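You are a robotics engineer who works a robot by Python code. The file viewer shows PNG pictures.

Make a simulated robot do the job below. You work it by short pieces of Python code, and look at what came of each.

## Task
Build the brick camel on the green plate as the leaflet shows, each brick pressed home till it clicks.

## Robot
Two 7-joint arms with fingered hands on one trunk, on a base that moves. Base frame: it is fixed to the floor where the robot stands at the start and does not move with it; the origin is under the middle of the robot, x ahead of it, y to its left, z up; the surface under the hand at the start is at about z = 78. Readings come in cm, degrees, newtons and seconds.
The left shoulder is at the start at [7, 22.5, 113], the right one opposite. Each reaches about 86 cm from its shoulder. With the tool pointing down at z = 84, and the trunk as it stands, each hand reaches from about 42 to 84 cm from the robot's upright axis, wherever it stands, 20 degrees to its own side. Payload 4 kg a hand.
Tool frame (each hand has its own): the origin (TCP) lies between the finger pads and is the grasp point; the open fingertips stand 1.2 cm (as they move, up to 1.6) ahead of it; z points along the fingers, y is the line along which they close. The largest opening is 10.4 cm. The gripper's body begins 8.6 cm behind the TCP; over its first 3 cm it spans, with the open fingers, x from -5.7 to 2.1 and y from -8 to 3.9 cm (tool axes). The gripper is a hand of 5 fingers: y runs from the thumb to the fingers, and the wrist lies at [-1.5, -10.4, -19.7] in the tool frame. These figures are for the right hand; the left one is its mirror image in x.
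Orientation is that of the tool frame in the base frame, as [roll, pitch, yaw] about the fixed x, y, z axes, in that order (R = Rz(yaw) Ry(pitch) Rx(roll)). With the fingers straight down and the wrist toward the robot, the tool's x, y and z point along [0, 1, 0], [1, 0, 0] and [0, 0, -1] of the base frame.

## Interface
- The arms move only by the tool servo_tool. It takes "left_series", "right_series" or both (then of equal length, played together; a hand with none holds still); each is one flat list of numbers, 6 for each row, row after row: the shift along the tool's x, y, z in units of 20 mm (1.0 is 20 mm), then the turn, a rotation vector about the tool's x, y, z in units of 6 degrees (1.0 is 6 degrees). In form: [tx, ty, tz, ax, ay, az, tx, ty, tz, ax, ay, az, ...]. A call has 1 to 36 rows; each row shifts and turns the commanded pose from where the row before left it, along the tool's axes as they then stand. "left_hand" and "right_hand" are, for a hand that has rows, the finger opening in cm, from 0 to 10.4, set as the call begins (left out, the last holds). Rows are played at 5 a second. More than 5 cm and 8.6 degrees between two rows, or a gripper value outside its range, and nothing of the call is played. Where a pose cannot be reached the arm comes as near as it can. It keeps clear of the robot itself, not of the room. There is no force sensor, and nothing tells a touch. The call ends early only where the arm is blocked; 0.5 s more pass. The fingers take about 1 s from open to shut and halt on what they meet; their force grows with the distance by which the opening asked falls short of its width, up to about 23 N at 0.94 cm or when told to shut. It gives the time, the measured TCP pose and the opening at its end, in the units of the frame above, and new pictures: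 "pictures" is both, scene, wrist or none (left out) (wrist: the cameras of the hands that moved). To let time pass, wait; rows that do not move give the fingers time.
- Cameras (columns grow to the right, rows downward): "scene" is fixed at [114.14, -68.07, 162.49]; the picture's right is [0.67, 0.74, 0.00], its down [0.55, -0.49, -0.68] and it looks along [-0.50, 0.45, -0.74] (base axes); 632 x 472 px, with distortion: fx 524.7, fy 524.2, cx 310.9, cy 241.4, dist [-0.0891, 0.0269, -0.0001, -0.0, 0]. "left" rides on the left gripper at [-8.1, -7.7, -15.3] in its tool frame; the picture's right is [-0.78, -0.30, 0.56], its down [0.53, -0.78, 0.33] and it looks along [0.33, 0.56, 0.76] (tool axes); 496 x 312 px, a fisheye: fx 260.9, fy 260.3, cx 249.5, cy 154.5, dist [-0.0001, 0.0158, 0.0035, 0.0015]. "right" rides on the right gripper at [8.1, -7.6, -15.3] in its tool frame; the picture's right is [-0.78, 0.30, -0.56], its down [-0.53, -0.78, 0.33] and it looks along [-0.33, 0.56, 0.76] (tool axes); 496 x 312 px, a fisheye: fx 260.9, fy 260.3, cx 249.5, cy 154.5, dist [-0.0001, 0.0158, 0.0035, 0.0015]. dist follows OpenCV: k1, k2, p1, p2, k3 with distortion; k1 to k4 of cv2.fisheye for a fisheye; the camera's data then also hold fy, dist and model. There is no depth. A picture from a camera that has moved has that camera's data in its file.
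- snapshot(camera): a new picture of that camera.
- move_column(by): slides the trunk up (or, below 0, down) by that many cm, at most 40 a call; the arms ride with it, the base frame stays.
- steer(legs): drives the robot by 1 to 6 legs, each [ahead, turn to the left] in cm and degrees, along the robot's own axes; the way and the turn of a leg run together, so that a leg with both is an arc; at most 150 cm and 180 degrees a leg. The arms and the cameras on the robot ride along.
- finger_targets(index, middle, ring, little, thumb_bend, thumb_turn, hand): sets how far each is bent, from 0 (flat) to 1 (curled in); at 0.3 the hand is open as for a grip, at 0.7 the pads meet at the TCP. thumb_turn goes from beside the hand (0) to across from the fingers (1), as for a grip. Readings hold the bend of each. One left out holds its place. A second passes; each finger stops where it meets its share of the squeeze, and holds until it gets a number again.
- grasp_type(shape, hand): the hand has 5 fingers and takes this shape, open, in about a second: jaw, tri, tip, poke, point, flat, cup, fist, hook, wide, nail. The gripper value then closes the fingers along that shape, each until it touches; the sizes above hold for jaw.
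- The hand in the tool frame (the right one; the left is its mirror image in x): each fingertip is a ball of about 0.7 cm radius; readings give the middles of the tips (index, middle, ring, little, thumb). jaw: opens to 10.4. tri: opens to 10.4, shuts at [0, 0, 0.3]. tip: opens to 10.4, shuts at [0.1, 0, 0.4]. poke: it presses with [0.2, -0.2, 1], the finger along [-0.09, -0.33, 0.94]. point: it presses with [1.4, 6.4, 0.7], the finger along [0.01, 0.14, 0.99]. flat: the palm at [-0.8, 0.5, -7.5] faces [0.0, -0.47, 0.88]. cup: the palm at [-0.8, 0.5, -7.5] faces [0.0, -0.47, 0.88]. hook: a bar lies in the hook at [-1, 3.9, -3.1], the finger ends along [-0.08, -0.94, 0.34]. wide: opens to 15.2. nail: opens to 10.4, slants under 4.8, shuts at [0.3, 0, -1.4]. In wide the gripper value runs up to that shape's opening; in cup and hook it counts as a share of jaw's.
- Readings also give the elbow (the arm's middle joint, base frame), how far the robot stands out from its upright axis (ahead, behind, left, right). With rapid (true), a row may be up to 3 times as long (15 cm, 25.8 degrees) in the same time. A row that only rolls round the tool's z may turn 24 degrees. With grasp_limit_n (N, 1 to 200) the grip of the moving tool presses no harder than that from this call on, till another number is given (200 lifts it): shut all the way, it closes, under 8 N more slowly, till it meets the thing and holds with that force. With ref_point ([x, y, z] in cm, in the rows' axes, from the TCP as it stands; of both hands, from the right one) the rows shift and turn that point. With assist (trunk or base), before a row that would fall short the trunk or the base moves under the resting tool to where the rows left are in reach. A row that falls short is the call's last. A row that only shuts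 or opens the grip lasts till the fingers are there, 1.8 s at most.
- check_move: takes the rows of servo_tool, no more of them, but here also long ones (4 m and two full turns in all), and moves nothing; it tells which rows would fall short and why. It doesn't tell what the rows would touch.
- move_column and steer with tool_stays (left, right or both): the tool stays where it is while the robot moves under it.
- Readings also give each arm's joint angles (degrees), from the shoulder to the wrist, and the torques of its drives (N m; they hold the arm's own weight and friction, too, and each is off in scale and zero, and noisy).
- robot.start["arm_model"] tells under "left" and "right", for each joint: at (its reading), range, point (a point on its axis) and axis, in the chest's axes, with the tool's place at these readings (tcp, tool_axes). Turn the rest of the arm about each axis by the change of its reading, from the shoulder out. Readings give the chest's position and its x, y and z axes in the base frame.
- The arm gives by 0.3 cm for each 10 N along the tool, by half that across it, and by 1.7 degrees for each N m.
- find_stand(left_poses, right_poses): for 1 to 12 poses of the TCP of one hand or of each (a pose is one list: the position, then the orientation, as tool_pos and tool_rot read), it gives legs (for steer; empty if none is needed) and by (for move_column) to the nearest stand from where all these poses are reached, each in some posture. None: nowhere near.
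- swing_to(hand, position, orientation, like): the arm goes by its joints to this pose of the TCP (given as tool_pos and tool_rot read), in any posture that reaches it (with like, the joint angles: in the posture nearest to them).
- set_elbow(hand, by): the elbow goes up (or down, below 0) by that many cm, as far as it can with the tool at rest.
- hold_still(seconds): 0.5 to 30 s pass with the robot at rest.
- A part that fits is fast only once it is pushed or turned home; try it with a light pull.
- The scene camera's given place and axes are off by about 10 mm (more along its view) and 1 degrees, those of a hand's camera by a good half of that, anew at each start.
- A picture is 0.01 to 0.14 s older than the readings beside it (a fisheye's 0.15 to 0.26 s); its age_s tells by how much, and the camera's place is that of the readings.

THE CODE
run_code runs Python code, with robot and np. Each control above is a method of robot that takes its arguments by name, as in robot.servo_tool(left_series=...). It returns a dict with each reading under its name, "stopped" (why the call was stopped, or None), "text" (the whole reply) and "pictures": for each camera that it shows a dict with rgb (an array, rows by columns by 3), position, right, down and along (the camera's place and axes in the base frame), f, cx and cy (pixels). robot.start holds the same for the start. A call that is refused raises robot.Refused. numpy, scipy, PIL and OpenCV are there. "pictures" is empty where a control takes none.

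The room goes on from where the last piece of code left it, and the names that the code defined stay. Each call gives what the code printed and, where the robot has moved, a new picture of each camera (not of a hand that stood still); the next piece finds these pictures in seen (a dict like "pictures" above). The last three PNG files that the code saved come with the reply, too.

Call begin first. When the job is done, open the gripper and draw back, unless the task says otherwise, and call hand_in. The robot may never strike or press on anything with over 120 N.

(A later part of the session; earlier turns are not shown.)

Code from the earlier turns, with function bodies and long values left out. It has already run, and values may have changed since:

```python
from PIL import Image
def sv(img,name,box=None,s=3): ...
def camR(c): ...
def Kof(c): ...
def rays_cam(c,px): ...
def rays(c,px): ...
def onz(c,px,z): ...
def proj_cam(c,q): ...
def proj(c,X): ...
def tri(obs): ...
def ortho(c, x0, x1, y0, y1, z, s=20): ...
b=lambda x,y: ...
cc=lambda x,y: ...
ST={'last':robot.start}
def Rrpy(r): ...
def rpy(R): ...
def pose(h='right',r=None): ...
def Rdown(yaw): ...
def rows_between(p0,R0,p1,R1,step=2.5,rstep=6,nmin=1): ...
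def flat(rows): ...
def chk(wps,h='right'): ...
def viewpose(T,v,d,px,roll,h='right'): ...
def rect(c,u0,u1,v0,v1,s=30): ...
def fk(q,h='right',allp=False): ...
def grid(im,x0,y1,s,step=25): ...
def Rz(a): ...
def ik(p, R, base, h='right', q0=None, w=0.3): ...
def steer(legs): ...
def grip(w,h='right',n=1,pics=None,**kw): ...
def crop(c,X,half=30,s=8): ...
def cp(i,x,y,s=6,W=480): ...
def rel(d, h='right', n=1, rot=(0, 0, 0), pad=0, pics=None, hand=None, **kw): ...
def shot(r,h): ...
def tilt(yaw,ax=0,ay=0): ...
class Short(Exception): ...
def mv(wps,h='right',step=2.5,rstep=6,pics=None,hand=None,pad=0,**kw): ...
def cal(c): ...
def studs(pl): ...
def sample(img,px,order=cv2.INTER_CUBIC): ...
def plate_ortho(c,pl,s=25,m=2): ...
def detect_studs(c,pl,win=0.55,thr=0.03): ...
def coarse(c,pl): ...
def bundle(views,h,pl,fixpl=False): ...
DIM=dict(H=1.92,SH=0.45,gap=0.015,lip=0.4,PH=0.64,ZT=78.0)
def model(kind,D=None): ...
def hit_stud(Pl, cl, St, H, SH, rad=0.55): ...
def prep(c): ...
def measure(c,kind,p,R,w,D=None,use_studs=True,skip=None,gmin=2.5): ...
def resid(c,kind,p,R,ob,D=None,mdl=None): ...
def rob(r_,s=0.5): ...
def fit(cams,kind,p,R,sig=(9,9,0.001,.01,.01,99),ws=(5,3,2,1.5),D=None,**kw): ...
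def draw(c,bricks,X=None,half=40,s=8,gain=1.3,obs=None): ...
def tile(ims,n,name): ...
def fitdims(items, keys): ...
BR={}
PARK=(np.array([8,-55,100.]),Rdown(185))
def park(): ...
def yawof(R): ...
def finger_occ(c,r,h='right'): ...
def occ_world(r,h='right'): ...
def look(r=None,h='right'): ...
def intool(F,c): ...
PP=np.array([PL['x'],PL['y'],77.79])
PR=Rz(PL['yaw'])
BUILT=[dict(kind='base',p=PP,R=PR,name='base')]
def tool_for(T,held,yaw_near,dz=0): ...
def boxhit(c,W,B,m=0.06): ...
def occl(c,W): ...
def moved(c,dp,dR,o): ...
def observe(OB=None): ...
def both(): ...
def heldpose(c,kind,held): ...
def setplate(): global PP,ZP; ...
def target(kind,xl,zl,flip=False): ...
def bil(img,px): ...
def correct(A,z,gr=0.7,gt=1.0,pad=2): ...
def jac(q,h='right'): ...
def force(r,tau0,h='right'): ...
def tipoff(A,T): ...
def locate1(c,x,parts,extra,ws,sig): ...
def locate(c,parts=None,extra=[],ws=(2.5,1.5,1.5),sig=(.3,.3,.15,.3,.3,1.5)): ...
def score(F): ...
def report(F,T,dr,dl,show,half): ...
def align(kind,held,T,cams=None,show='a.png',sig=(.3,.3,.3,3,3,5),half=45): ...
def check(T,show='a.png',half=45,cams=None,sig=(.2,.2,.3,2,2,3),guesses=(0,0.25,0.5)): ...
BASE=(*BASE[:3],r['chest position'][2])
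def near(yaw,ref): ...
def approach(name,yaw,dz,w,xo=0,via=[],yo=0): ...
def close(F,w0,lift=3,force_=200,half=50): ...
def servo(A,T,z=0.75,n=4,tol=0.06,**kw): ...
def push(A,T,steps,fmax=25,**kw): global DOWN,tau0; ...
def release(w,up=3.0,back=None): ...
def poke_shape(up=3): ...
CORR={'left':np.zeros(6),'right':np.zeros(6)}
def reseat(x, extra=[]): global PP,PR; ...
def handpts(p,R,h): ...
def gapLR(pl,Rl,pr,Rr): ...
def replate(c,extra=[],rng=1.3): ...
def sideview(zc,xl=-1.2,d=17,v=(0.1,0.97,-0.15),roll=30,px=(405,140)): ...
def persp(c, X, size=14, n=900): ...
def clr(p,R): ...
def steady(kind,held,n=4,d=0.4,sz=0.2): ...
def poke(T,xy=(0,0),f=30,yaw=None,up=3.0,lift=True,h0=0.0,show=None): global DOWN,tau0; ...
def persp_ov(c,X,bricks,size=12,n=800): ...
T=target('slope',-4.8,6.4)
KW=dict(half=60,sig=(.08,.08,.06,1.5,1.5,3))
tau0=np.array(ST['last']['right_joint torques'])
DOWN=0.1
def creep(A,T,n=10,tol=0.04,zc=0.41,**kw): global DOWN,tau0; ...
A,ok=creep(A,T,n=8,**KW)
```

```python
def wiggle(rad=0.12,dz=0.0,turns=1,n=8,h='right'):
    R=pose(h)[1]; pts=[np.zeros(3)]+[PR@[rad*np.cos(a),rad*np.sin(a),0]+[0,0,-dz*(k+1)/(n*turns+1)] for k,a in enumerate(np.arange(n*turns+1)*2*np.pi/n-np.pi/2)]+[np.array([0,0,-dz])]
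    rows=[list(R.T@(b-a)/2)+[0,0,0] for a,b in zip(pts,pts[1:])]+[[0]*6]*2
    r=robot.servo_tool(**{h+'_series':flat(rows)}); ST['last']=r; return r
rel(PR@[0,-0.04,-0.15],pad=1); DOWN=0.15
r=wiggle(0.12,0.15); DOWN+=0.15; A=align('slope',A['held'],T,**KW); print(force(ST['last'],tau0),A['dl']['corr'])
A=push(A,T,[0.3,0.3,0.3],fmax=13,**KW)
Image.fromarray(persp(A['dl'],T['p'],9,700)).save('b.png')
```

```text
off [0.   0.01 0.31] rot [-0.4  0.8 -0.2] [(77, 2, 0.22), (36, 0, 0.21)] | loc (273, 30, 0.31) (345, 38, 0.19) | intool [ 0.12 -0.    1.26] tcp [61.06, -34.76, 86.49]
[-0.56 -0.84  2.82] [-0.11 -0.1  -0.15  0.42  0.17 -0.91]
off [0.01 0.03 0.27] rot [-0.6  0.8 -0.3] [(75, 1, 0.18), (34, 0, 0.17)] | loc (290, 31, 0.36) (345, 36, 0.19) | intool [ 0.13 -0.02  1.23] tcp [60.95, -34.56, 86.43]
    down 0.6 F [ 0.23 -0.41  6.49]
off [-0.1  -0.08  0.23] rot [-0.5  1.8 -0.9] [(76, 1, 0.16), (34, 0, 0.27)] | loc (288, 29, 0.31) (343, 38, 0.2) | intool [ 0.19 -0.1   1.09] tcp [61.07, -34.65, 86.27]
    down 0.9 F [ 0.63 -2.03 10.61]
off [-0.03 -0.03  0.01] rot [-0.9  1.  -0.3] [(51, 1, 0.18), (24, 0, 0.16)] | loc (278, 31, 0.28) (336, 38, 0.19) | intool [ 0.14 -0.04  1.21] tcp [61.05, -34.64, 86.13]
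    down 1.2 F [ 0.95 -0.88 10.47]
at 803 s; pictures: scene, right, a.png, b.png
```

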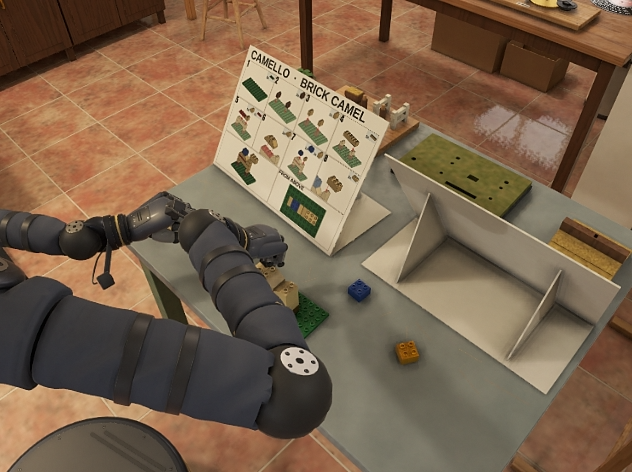

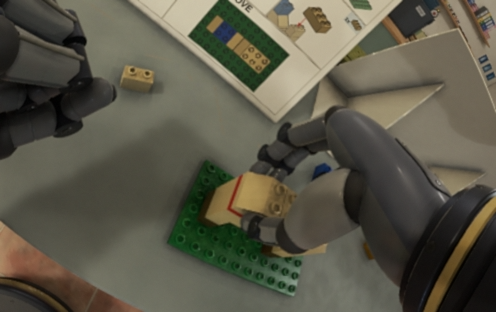

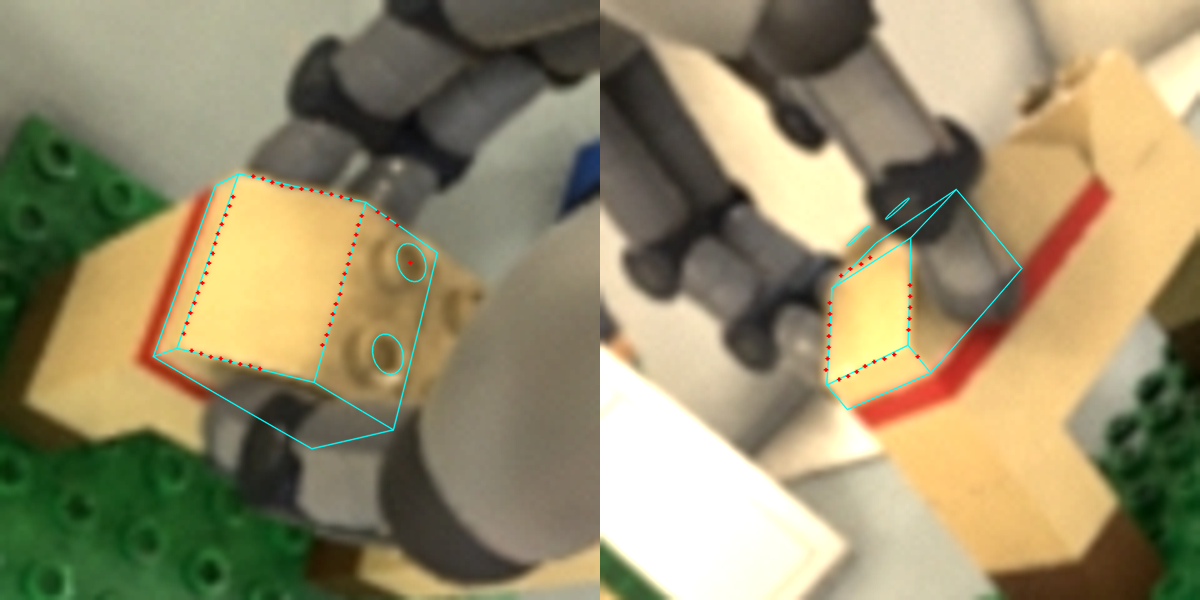

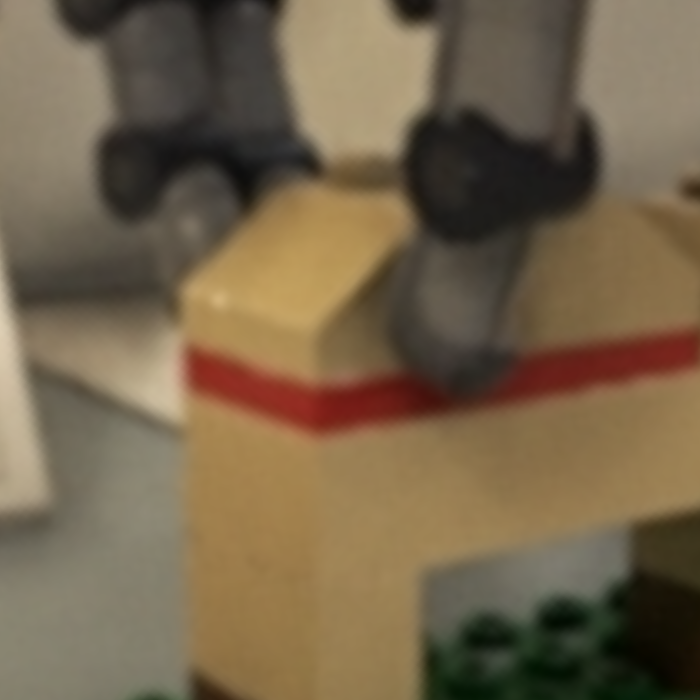

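```python
import inspect
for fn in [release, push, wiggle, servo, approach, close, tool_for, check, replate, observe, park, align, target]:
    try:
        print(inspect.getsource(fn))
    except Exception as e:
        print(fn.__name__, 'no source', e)
print(T); print(BR); print(pose('right'))
```

```text
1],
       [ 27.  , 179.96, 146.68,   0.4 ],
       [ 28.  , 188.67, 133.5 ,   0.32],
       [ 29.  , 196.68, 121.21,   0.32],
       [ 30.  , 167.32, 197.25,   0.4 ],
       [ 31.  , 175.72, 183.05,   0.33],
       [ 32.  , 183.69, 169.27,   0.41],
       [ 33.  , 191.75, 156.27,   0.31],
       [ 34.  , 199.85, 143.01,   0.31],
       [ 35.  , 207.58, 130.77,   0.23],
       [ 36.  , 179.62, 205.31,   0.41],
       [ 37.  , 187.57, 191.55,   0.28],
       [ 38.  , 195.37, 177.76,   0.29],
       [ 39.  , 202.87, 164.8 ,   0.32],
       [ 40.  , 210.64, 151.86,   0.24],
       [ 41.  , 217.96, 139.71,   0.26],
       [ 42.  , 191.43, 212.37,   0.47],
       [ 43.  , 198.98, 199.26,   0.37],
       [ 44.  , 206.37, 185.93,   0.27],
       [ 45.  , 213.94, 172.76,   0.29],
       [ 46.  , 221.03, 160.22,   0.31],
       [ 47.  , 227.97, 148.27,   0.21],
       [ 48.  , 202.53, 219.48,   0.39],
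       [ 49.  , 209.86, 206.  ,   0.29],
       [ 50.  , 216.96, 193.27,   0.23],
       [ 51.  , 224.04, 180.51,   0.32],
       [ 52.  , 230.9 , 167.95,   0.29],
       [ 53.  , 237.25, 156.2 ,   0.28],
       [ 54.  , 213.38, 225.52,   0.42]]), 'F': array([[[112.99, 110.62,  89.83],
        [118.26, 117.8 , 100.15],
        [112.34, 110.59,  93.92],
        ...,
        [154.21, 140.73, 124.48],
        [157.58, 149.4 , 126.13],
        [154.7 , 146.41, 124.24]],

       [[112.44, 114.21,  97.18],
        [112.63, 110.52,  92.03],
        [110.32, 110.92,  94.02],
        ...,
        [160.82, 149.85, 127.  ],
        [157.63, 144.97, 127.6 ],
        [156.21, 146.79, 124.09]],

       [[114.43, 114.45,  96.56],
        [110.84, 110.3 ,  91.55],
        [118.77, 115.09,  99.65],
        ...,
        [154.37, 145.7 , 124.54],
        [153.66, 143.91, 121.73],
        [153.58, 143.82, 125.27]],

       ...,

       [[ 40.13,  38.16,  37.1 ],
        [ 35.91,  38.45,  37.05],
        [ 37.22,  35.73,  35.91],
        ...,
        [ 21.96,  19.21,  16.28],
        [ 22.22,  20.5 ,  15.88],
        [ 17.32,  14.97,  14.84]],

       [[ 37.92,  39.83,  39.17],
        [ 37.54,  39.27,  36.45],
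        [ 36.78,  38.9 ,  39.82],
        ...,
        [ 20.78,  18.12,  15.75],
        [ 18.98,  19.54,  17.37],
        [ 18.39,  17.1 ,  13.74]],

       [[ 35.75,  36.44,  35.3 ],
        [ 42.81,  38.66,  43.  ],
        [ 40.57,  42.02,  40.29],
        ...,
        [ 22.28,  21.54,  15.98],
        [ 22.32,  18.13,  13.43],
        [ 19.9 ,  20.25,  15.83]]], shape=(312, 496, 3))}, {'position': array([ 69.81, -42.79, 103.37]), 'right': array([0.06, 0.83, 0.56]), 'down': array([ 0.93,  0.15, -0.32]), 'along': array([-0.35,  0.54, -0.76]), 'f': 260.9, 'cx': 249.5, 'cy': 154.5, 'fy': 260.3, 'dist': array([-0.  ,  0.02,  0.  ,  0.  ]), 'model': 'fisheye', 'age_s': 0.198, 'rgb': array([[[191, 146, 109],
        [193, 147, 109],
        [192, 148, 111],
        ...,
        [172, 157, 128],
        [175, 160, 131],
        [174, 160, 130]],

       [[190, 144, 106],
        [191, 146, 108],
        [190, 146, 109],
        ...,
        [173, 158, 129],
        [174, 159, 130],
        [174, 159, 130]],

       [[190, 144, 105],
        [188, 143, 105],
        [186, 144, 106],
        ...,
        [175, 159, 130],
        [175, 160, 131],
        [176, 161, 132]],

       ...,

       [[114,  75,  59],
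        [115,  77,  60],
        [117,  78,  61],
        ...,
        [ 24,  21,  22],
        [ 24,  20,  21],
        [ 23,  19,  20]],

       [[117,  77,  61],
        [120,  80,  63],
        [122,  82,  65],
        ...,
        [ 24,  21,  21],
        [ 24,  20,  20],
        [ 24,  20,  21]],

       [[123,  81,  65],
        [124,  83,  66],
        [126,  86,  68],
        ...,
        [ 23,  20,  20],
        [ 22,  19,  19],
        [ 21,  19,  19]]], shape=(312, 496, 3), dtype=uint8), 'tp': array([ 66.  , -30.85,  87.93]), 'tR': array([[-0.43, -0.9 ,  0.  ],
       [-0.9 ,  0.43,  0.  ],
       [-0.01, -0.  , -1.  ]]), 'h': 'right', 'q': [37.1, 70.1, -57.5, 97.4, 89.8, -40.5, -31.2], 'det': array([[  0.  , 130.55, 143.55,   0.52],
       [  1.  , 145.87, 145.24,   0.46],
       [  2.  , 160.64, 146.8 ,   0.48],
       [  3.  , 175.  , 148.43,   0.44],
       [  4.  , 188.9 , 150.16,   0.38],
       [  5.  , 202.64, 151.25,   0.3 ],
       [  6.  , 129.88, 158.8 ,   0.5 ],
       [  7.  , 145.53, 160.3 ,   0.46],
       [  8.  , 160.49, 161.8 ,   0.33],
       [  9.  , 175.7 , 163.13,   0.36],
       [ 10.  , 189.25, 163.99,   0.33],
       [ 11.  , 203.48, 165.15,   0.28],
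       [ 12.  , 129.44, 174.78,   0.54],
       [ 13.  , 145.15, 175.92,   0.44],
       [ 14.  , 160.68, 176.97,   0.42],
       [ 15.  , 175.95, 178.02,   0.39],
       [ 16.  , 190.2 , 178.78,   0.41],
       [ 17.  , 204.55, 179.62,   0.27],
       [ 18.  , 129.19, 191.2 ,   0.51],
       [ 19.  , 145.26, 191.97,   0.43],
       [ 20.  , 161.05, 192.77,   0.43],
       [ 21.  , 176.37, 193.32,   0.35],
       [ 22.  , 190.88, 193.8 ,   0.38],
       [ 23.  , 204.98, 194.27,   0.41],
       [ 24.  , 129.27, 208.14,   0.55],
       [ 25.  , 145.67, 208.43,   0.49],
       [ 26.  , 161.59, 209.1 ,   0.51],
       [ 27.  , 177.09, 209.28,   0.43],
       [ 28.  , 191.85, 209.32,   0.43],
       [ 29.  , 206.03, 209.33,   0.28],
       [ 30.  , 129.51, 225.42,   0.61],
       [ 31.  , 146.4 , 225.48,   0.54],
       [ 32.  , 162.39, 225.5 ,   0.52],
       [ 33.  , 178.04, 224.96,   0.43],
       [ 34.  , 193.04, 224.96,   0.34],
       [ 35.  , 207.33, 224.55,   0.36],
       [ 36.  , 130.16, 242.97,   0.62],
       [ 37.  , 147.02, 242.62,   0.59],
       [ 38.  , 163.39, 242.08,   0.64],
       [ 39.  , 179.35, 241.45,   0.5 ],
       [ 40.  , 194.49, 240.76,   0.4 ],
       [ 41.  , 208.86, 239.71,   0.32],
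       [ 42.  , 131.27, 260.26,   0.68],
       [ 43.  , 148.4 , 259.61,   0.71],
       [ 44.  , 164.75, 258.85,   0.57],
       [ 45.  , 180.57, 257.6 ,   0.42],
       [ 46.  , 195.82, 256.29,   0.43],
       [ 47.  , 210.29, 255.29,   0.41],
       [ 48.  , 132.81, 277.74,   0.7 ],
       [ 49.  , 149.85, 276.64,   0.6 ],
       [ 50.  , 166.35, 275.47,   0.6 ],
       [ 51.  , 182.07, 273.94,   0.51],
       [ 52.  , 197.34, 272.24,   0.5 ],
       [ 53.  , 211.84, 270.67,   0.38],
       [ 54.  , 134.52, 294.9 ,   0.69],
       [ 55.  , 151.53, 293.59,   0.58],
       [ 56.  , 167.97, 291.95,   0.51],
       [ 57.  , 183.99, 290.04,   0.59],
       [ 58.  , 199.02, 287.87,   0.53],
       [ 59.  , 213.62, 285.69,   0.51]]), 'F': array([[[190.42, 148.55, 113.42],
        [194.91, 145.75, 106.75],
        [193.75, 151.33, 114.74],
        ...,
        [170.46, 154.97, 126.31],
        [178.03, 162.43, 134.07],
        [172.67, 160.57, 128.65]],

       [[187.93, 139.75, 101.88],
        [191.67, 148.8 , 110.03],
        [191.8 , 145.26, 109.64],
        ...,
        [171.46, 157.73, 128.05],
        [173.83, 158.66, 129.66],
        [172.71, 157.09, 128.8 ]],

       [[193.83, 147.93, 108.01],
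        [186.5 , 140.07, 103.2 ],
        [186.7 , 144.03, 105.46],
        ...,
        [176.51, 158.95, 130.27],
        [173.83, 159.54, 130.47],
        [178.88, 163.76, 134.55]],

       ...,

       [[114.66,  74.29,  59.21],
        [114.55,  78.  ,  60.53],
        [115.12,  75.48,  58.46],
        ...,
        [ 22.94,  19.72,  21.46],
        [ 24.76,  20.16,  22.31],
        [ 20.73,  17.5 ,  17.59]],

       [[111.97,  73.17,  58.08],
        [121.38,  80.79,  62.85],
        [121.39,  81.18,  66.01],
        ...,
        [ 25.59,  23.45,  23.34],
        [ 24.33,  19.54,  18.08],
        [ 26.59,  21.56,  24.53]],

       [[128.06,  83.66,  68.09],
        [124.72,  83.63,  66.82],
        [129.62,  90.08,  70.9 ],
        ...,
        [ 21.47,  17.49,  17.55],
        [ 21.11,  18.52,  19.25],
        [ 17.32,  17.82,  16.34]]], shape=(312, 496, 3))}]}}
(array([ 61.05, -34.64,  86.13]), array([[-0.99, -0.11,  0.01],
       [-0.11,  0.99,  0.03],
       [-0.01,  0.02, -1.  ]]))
at 803 s; pictures: none, as the robot has not moved
```

```python
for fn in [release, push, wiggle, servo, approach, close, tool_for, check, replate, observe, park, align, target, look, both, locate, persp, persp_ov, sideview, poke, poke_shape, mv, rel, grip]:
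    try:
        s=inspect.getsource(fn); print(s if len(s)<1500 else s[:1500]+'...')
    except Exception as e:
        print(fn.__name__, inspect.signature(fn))
print({k:(v if np.size(v)<12 else '...') for k,v in T.items()})
for k,v in BR.items(): print(k,{a:(np.round(b,2) if isinstance(b,(np.ndarray,float)) and np.size(b)<10 else (b if isinstance(b,(str,int)) else '..')) for a,b in v.items()})
```

```text
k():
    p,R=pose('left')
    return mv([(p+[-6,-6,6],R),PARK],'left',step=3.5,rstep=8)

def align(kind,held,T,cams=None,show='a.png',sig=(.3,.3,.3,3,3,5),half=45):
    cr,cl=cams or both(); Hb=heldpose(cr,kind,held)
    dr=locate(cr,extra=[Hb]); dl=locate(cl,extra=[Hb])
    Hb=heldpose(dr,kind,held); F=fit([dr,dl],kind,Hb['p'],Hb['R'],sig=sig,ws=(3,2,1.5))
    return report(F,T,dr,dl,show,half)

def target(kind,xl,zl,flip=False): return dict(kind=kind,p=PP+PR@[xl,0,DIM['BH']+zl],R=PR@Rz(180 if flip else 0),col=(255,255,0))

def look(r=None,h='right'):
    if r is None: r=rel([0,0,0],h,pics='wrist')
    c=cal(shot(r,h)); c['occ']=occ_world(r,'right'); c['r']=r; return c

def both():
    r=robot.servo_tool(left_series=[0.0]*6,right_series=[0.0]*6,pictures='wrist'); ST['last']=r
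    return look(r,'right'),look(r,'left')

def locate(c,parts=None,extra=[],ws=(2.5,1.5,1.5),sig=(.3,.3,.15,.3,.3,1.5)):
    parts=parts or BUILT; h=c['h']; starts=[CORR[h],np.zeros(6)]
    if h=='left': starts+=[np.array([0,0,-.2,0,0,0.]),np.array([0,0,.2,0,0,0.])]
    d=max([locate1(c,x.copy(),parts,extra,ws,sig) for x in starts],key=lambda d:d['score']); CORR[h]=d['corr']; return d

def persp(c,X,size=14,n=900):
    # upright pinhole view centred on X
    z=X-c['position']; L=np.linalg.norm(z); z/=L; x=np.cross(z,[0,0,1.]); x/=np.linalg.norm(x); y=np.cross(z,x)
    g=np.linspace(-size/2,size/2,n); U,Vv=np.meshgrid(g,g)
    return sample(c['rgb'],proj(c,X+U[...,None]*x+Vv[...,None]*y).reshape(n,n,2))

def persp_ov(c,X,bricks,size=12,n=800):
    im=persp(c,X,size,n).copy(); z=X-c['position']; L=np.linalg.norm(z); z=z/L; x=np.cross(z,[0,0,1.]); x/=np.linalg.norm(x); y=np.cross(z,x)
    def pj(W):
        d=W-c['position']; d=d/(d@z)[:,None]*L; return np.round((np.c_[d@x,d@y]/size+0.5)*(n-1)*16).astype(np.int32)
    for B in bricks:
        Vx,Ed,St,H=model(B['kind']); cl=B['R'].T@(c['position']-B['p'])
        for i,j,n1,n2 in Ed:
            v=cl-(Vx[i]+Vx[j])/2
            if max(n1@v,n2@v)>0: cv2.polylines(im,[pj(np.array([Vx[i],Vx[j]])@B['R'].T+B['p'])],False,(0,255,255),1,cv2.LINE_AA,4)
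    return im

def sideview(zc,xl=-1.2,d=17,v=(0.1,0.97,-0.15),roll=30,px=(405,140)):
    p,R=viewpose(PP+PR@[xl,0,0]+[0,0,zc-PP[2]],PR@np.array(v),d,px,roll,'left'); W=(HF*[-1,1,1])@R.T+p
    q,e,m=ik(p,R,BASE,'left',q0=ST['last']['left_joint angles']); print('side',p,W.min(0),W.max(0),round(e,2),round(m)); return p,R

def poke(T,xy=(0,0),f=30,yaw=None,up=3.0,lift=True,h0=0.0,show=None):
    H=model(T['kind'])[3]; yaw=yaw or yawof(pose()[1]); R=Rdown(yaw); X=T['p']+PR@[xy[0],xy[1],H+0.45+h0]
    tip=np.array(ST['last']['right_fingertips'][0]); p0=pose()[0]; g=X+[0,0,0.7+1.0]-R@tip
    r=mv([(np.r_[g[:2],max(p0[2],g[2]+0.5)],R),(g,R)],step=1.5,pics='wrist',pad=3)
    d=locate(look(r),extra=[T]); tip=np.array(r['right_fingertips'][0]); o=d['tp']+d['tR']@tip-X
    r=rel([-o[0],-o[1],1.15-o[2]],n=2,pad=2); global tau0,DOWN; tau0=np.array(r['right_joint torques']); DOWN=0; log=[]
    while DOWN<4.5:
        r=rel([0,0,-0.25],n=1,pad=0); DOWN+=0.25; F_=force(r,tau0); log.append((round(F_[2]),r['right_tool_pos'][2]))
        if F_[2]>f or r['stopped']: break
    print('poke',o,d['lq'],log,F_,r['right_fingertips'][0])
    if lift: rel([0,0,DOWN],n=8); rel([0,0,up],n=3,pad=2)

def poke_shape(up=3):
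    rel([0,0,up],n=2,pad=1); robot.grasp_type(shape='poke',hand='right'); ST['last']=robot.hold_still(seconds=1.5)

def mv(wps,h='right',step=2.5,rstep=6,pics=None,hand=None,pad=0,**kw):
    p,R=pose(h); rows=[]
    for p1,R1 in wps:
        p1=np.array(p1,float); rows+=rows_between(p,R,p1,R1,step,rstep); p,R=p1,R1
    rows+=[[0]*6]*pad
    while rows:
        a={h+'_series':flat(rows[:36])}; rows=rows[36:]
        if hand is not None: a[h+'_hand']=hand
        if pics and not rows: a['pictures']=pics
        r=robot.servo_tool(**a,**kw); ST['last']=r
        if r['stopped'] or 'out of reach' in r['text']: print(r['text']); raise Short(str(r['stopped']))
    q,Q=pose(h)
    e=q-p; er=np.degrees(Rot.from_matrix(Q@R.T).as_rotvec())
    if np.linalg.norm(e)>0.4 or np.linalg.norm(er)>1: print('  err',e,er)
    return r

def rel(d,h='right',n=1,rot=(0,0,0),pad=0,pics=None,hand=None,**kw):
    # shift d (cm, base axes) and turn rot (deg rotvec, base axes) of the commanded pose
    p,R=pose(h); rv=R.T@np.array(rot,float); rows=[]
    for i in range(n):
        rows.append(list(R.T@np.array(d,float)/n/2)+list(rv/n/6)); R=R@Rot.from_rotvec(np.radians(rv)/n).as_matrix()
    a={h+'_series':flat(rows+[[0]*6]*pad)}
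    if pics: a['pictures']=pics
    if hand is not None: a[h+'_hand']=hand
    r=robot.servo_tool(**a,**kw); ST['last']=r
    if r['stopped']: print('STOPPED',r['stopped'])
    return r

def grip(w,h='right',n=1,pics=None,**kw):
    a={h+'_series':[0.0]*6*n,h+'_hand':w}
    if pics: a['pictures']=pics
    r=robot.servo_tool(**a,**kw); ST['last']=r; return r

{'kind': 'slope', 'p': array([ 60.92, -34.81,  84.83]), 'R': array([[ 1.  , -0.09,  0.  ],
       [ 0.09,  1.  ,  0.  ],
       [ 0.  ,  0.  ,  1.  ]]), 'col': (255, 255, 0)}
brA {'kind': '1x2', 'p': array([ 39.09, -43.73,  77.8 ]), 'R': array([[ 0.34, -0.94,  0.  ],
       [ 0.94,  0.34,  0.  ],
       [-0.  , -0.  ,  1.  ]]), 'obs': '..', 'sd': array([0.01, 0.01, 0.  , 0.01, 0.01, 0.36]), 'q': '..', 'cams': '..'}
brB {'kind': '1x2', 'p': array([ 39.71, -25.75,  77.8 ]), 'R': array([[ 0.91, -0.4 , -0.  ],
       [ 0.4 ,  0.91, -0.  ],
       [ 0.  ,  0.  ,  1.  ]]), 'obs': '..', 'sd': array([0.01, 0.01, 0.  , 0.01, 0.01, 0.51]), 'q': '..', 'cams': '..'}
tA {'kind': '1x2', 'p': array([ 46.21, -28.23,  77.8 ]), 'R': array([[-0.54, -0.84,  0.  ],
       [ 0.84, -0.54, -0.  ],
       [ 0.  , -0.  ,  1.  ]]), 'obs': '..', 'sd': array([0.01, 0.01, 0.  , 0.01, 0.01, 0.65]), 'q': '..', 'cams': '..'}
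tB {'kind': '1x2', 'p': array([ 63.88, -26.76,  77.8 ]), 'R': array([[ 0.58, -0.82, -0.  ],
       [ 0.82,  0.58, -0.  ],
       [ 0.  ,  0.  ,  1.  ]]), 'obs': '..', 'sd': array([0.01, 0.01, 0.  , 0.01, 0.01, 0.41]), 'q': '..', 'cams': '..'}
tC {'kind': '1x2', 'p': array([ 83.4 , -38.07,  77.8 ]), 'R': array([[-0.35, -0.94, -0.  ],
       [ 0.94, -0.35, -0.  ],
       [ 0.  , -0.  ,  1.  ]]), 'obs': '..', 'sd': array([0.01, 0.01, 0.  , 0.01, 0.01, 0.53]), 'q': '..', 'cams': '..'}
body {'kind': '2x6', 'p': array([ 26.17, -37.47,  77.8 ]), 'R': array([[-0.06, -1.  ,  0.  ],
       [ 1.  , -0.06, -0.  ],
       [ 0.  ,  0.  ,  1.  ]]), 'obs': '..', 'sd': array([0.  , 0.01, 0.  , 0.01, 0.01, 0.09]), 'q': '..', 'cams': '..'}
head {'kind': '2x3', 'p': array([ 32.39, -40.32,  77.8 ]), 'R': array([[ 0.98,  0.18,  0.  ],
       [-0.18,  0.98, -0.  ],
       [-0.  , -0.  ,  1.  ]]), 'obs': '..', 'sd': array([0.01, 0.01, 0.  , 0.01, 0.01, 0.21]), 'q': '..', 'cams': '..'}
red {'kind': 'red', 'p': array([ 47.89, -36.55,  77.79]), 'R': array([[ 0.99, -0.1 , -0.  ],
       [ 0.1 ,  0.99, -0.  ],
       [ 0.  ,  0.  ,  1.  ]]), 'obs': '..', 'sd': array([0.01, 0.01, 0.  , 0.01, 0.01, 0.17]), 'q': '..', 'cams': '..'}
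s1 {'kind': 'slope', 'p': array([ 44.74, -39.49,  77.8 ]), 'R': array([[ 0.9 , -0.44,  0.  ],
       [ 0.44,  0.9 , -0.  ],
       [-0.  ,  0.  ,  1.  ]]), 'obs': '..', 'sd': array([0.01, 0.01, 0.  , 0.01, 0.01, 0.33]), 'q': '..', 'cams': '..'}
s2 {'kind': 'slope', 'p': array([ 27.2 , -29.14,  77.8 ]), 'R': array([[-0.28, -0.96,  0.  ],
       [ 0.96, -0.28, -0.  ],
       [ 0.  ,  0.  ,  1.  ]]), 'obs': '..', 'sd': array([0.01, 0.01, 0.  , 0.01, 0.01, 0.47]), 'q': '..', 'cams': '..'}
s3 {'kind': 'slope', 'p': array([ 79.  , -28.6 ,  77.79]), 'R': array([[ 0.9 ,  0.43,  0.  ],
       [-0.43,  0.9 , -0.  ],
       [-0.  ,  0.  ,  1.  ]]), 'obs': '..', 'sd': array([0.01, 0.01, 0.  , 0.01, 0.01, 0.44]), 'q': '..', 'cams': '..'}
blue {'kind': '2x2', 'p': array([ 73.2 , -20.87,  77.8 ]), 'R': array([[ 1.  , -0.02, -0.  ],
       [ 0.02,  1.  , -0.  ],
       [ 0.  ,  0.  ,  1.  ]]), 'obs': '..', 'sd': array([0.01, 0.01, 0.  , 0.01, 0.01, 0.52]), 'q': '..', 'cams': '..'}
at 803 s; pictures: none, as the robot has not moved
```

```python
print(force(ST['last'],tau0))
rel([0,0,-0.2],n=1,pad=2); print(force(ST['last'],tau0))
release(4.8,back=0.7,up=4.5)
cams=both(); replate(cams[0],[T]); A=check(T,cams=cams,half=60)
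print(PP,yawof(PR))
```

```text
[ 0.95 -0.88 10.47]
[ 1.49 -0.54 12.74]
F after unloading [-0.38 -1.    3.4 ]
plate [ 65.67 -34.14  77.79] 6.08
   shift 0.0 0.25 1.0 score 4.0
off [ 0.03 -0.04  0.07] rot [-0.5 -1.2 -0.3] [(51, 2, 0.18), (36, 0, 0.19)] | loc (263, 30, 0.34) (330, 39, 0.19) | intool [ 0.29 -0.15  5.39] tcp [61.13, -34.6, 90.41]
[ 65.67 -34.14  77.79] 6.078142156251641
at 809 s; pictures: scene, right, a.png
```

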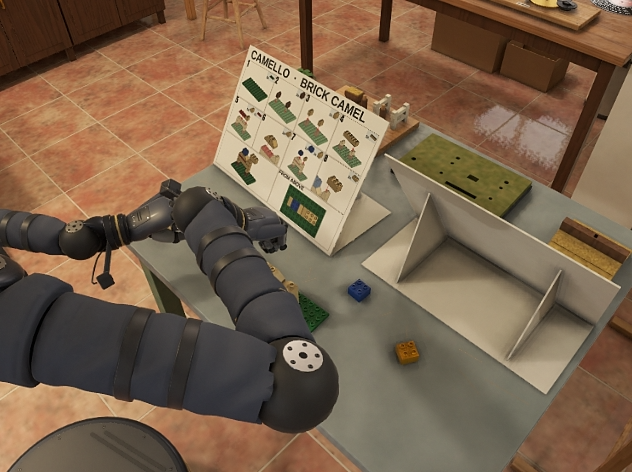

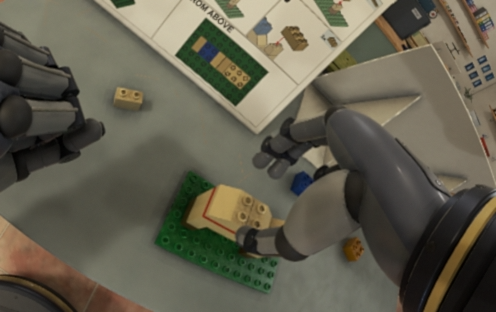

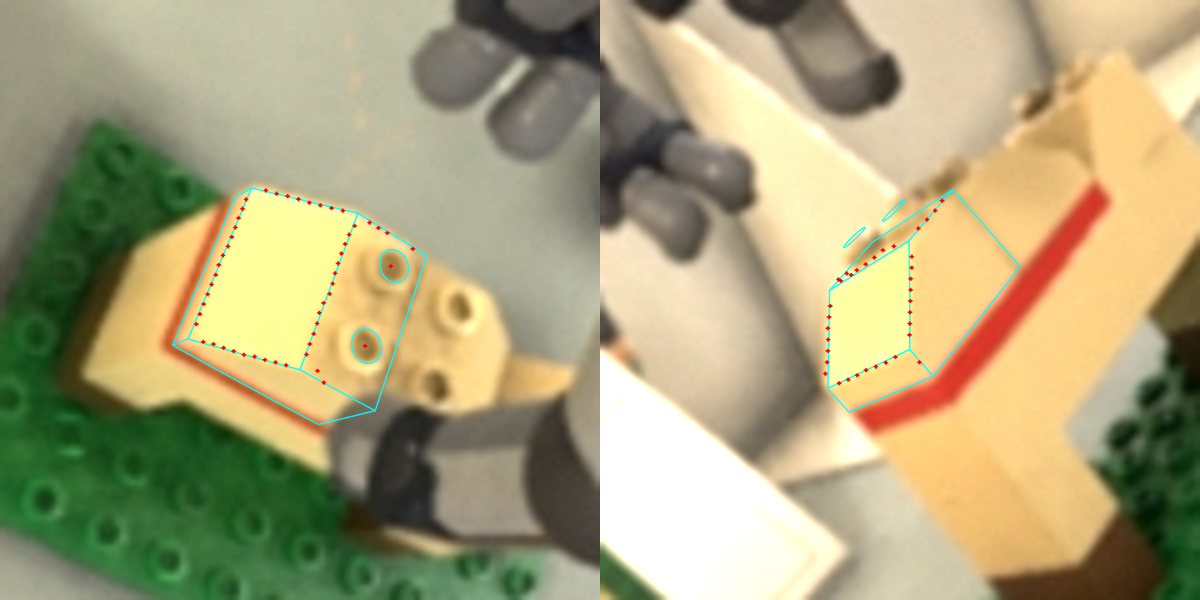

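```python
T['name']='humpA'; BUILT.append(T)
cr,cl=both(); dl=locate(cl); dr=locate(cr)
X=PP+PR@[-2,0,6.0]
tile([persp(dl,X,14,700),persp_ov(dl,X,BUILT,14,700)],2,'a.png')
print([ (B.get('name'),B['kind'],np.round(PR.T@(B['p']-PP),2)) for B in BUILT]); print(DIM)
print(ST['last']['right_joint angles'], ST['last']['left_joint angles'], pose('left')[0], PARK[0])
```

```text
[('base', 'base', array([0., 0., 0.])), ('foot1', '1x2', array([-5.6 , -0.  ,  0.64])), ('foot2', '1x2', array([ 2.4 , -0.  ,  0.64])), ('leg1', '1x2', array([-5.6 , -0.  ,  2.56])), ('leg2', '1x2', array([ 2.4 , -0.  ,  2.56])), ('body', '2x6', array([-1.6 , -0.  ,  4.48])), ('neckslope', 'slope', array([1.6, 0. , 6.4])), ('red', 'red', array([-3.2,  0. ,  6.4])), ('humpB', 'slope', array([-1.6 ,  0.  ,  7.04])), ('humpA', 'slope', array([-4.8 ,  0.  ,  7.04]))]
{'H': 1.92, 'SH': 0.45, 'gap': 0.015, 'lip': 0.64, 'PH': 0.64, 'ZT': 77.79, 'BH': 0.64, 'sx': 0.0}
[52.5, 66.9, -70.2, 127.4, 32.5, -76.4, 77.3] [31.5, 18.8, -75.8, 100.2, -51.7, -32.5, 79.0] [ 46.88 -37.47  88.35] [  8. -55. 100.]
at 809 s; pictures: scene, a.png
```

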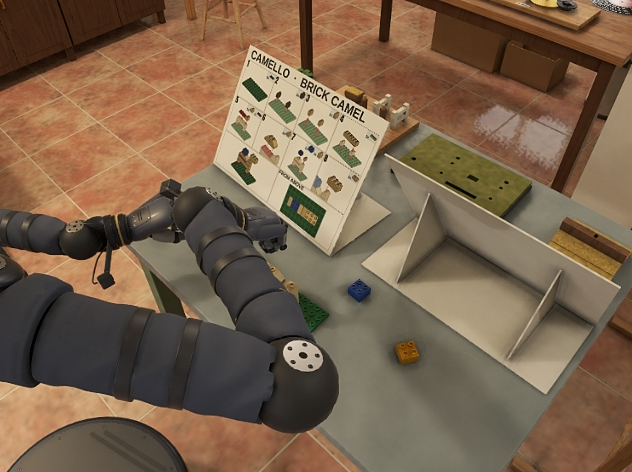

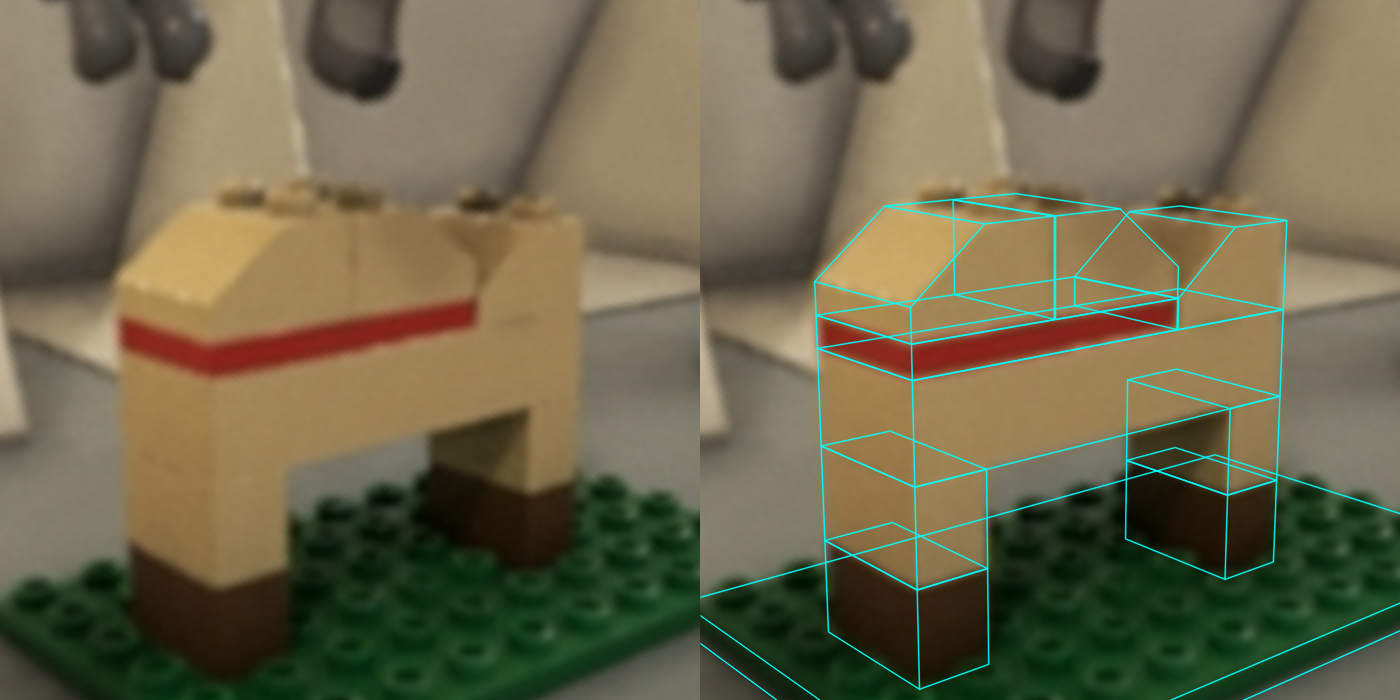

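```python
park()
p,R=pose(); print(p,yawof(R))
F=approach('tA',214,1.6,4.0,via=[(np.r_[p[:2],92],R),(np.array([50,-31,91]),Rdown(205))])
```

```text
[ 61.11 -34.6   90.41] -173.9
[ 46.12 -28.14  77.79] 124.0 [(58, 2, 0.25)] intool [-0.08  0.22  6.54]
[ 46.2  -28.05  77.79] 123.9 [(61, 2, 0.27)] intool [-0.01 -0.11  3.9 ]
[ 46.14 -28.2   77.79] 124.4 [(75, 2, 0.25)] intool [ 0.05 -0.07  1.46]
[53.3, 40.3, -76.8, 92.1, 34.8, -51.8, 48.2]
at 817 s; pictures: scene, right, left, a.png
```

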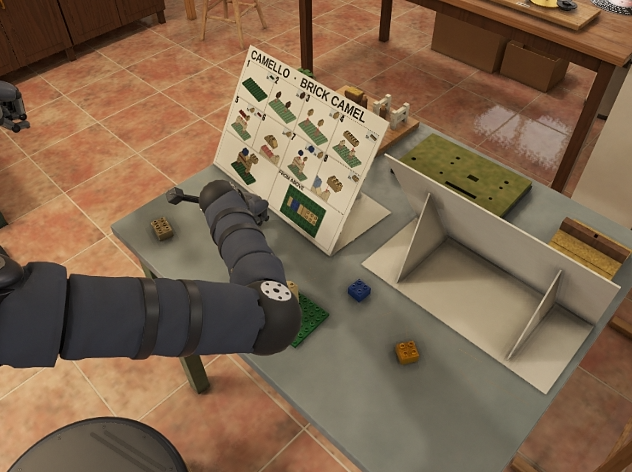

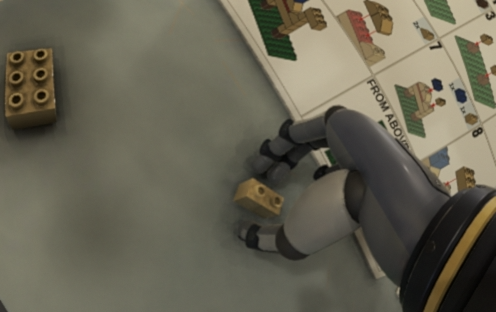

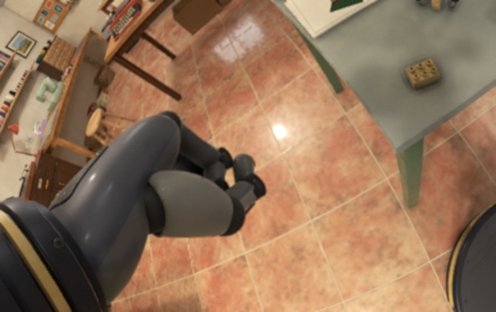

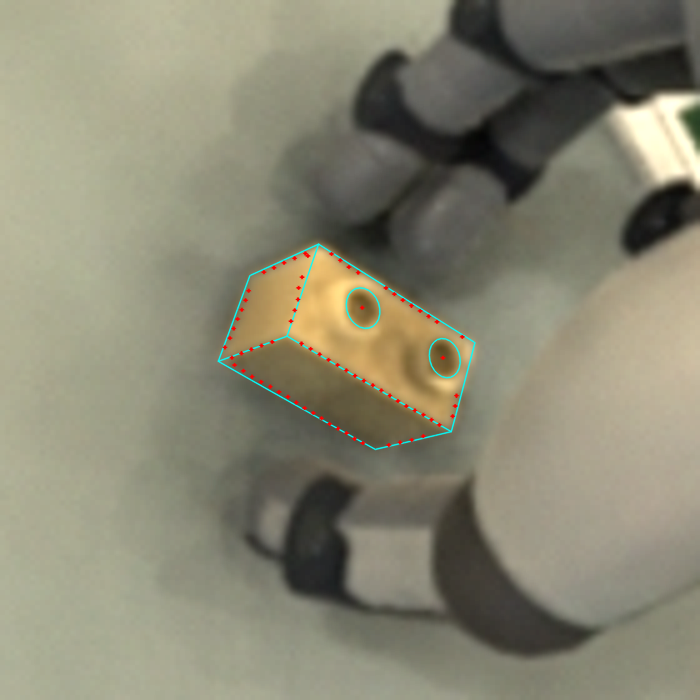

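```python
HELD=close(F,2.4,force_=14)
T=target('1x2',2.4,7.68)
for yw in (275,):
    p1,R1=tool_for(T,HELD,yw,2.0); print(p1,yawof(R1),rpy(R1)); print(ik(p1,R1,BASE,'right',q0=ST['last']['right_joint angles']))
```

```text
1.35 [[0.83, 1.36, 0.36], [-0.89, 1.32, 0.25], [-2.51, -0.37, -6.53], [-3.72, -0.63, -6.99], [0.04, -1.21, 0.26]]
[(38, 1, 0.1)] [-0.05  0.13  1.46] [-179.91   -0.11   93.68]
1.35 [(42, 1, 0.1)] [-0.08  0.1   1.48] [178.21  -2.03  92.98]
[ 68.21 -33.9   89.59] -80.9426039474516 [177.88  -1.69 -80.94]
(array([ 39.92,  70.65, -48.08,  92.06, 112.63, -70.22, -71.54]), np.float64(0.0015461174083300827), np.float64(44.77575241836067))
at 823 s; pictures: scene, right, a.png
```

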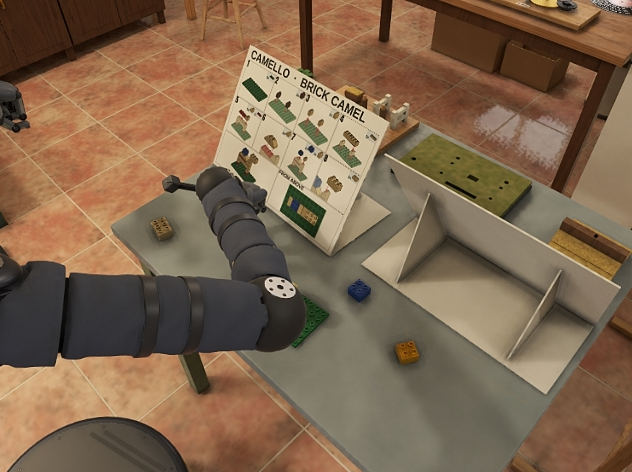

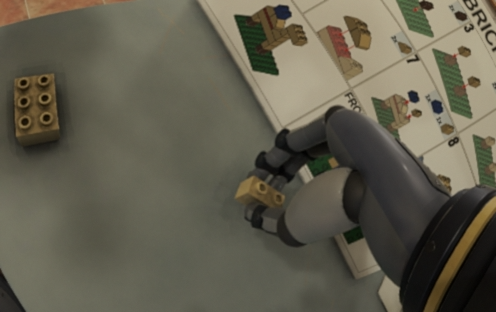

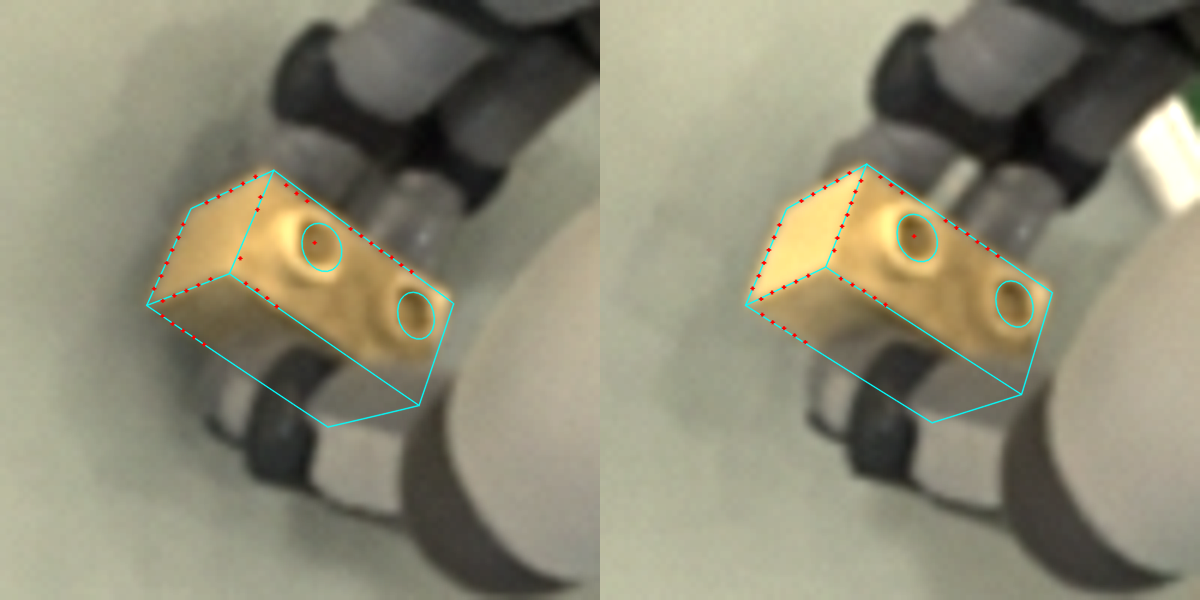

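```python
p,R=pose()
r=mv([(np.array([47,-32,92.5]),Rdown(214)),(np.array([60,-35,93]),Rdown(245)),(p1+[0,0,3],R1),(p1+[0,0,0.5],R1)],pad=2)
print(r['right_joint angles'])
observe(); CORR['left']=np.array([-0.05,-0.1,-0.1,0.5,0.15,0.1])
cams=both()
A=align('1x2',HELD,T,cams=cams,**KW)
```

```text
[58.0, 74.0, -70.3, 93.0, 119.1, -65.2, -73.4]
  err [-0.13  0.39  0.09] [ 0.16 -0.08  0.49]
off [0.04 0.17 2.46] rot [ 0.2  1.2 -0.2] [(37, 1, 0.15), (20, 0, 0.36)] | loc (255, 38, 0.18) (360, 38, 0.19) | intool [-0.04  0.04  1.46] tcp [68.14, -33.87, 90.07]
at 831 s; pictures: scene, right, left, a.png
```

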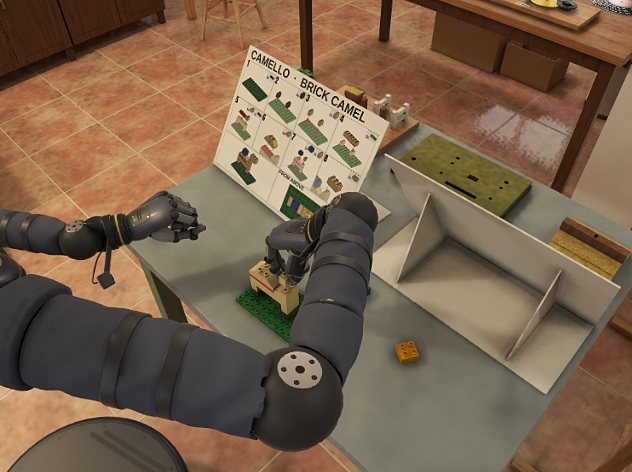

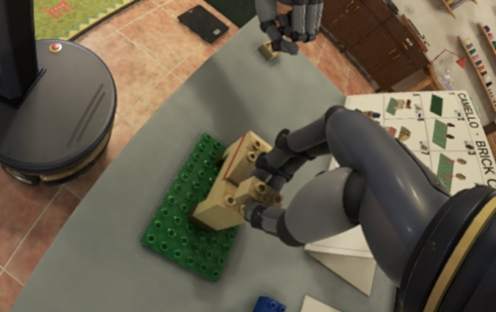

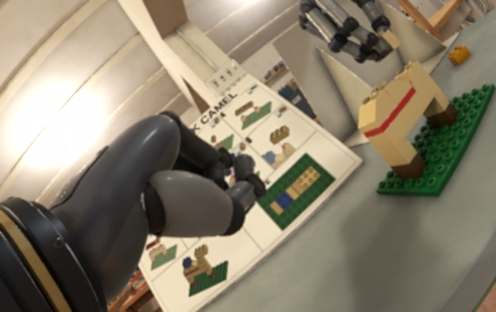

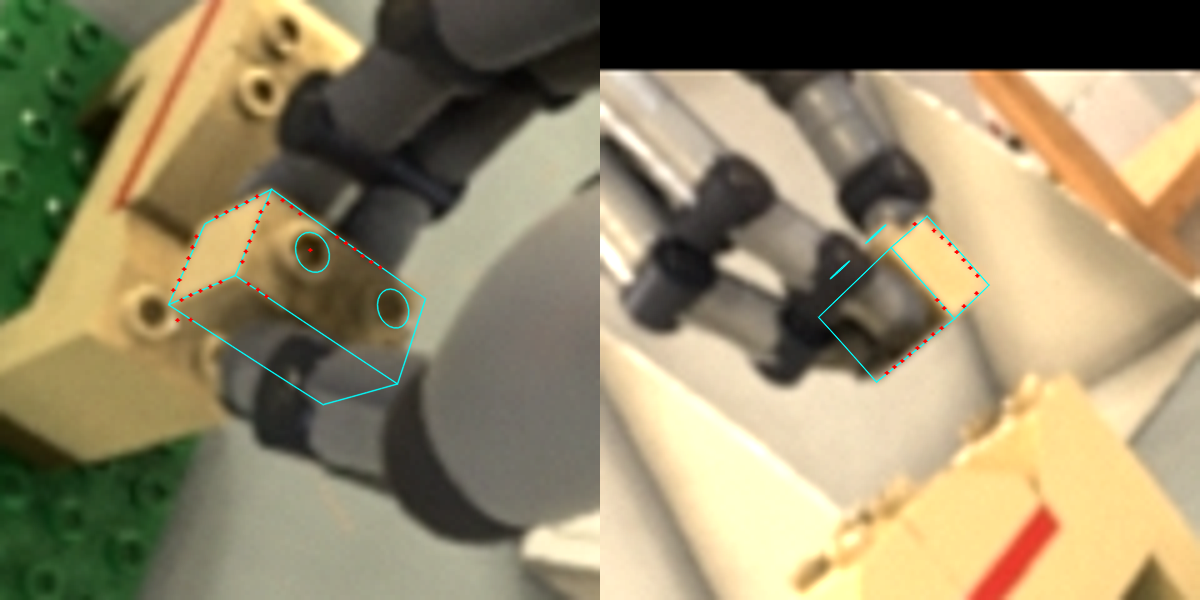

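```python
correct(A,1.4,gr=0.7,gt=1.0); A=align('1x2',A['held'],T,**KW)
A=servo(A,T,0.75,tol=0.05,**KW)
```

```text
off [ 0.   -0.02  1.42] rot [-0.3 -0.   0.1] [(39, 1, 0.15), (24, 0, 0.14)] | loc (259, 38, 0.19) (360, 36, 0.19) | intool [-0.03  0.04  1.44] tcp [68.13, -33.95, 89.06]
off [ 0.11 -0.05  0.77] rot [-0.4  0.1  0.1] [(38, 1, 0.17), (19, 0, 0.25)] | loc (317, 38, 0.2) (353, 38, 0.22) | intool [-0.01  0.02  1.4 ] tcp [68.18, -34.09, 88.42]
off [0.03 0.01 0.82] rot [-1.3  1.2  3.6] [(43, 1, 0.16), (21, 0, 0.16)] | loc (255, 38, 0.17) (359, 38, 0.21) | intool [-0.02  0.    1.44] tcp [68.04, -33.95, 88.46]
off [-0.03  0.03  0.66] rot [0.2 0.7 0.1] [(40, 1, 0.15), (23, 0, 0.5)] | loc (325, 38, 0.23) (357, 38, 0.21) | intool [-0.04  0.02  1.43] tcp [68.11, -34.03, 88.28]
at 836 s; pictures: scene, right, a.png
```

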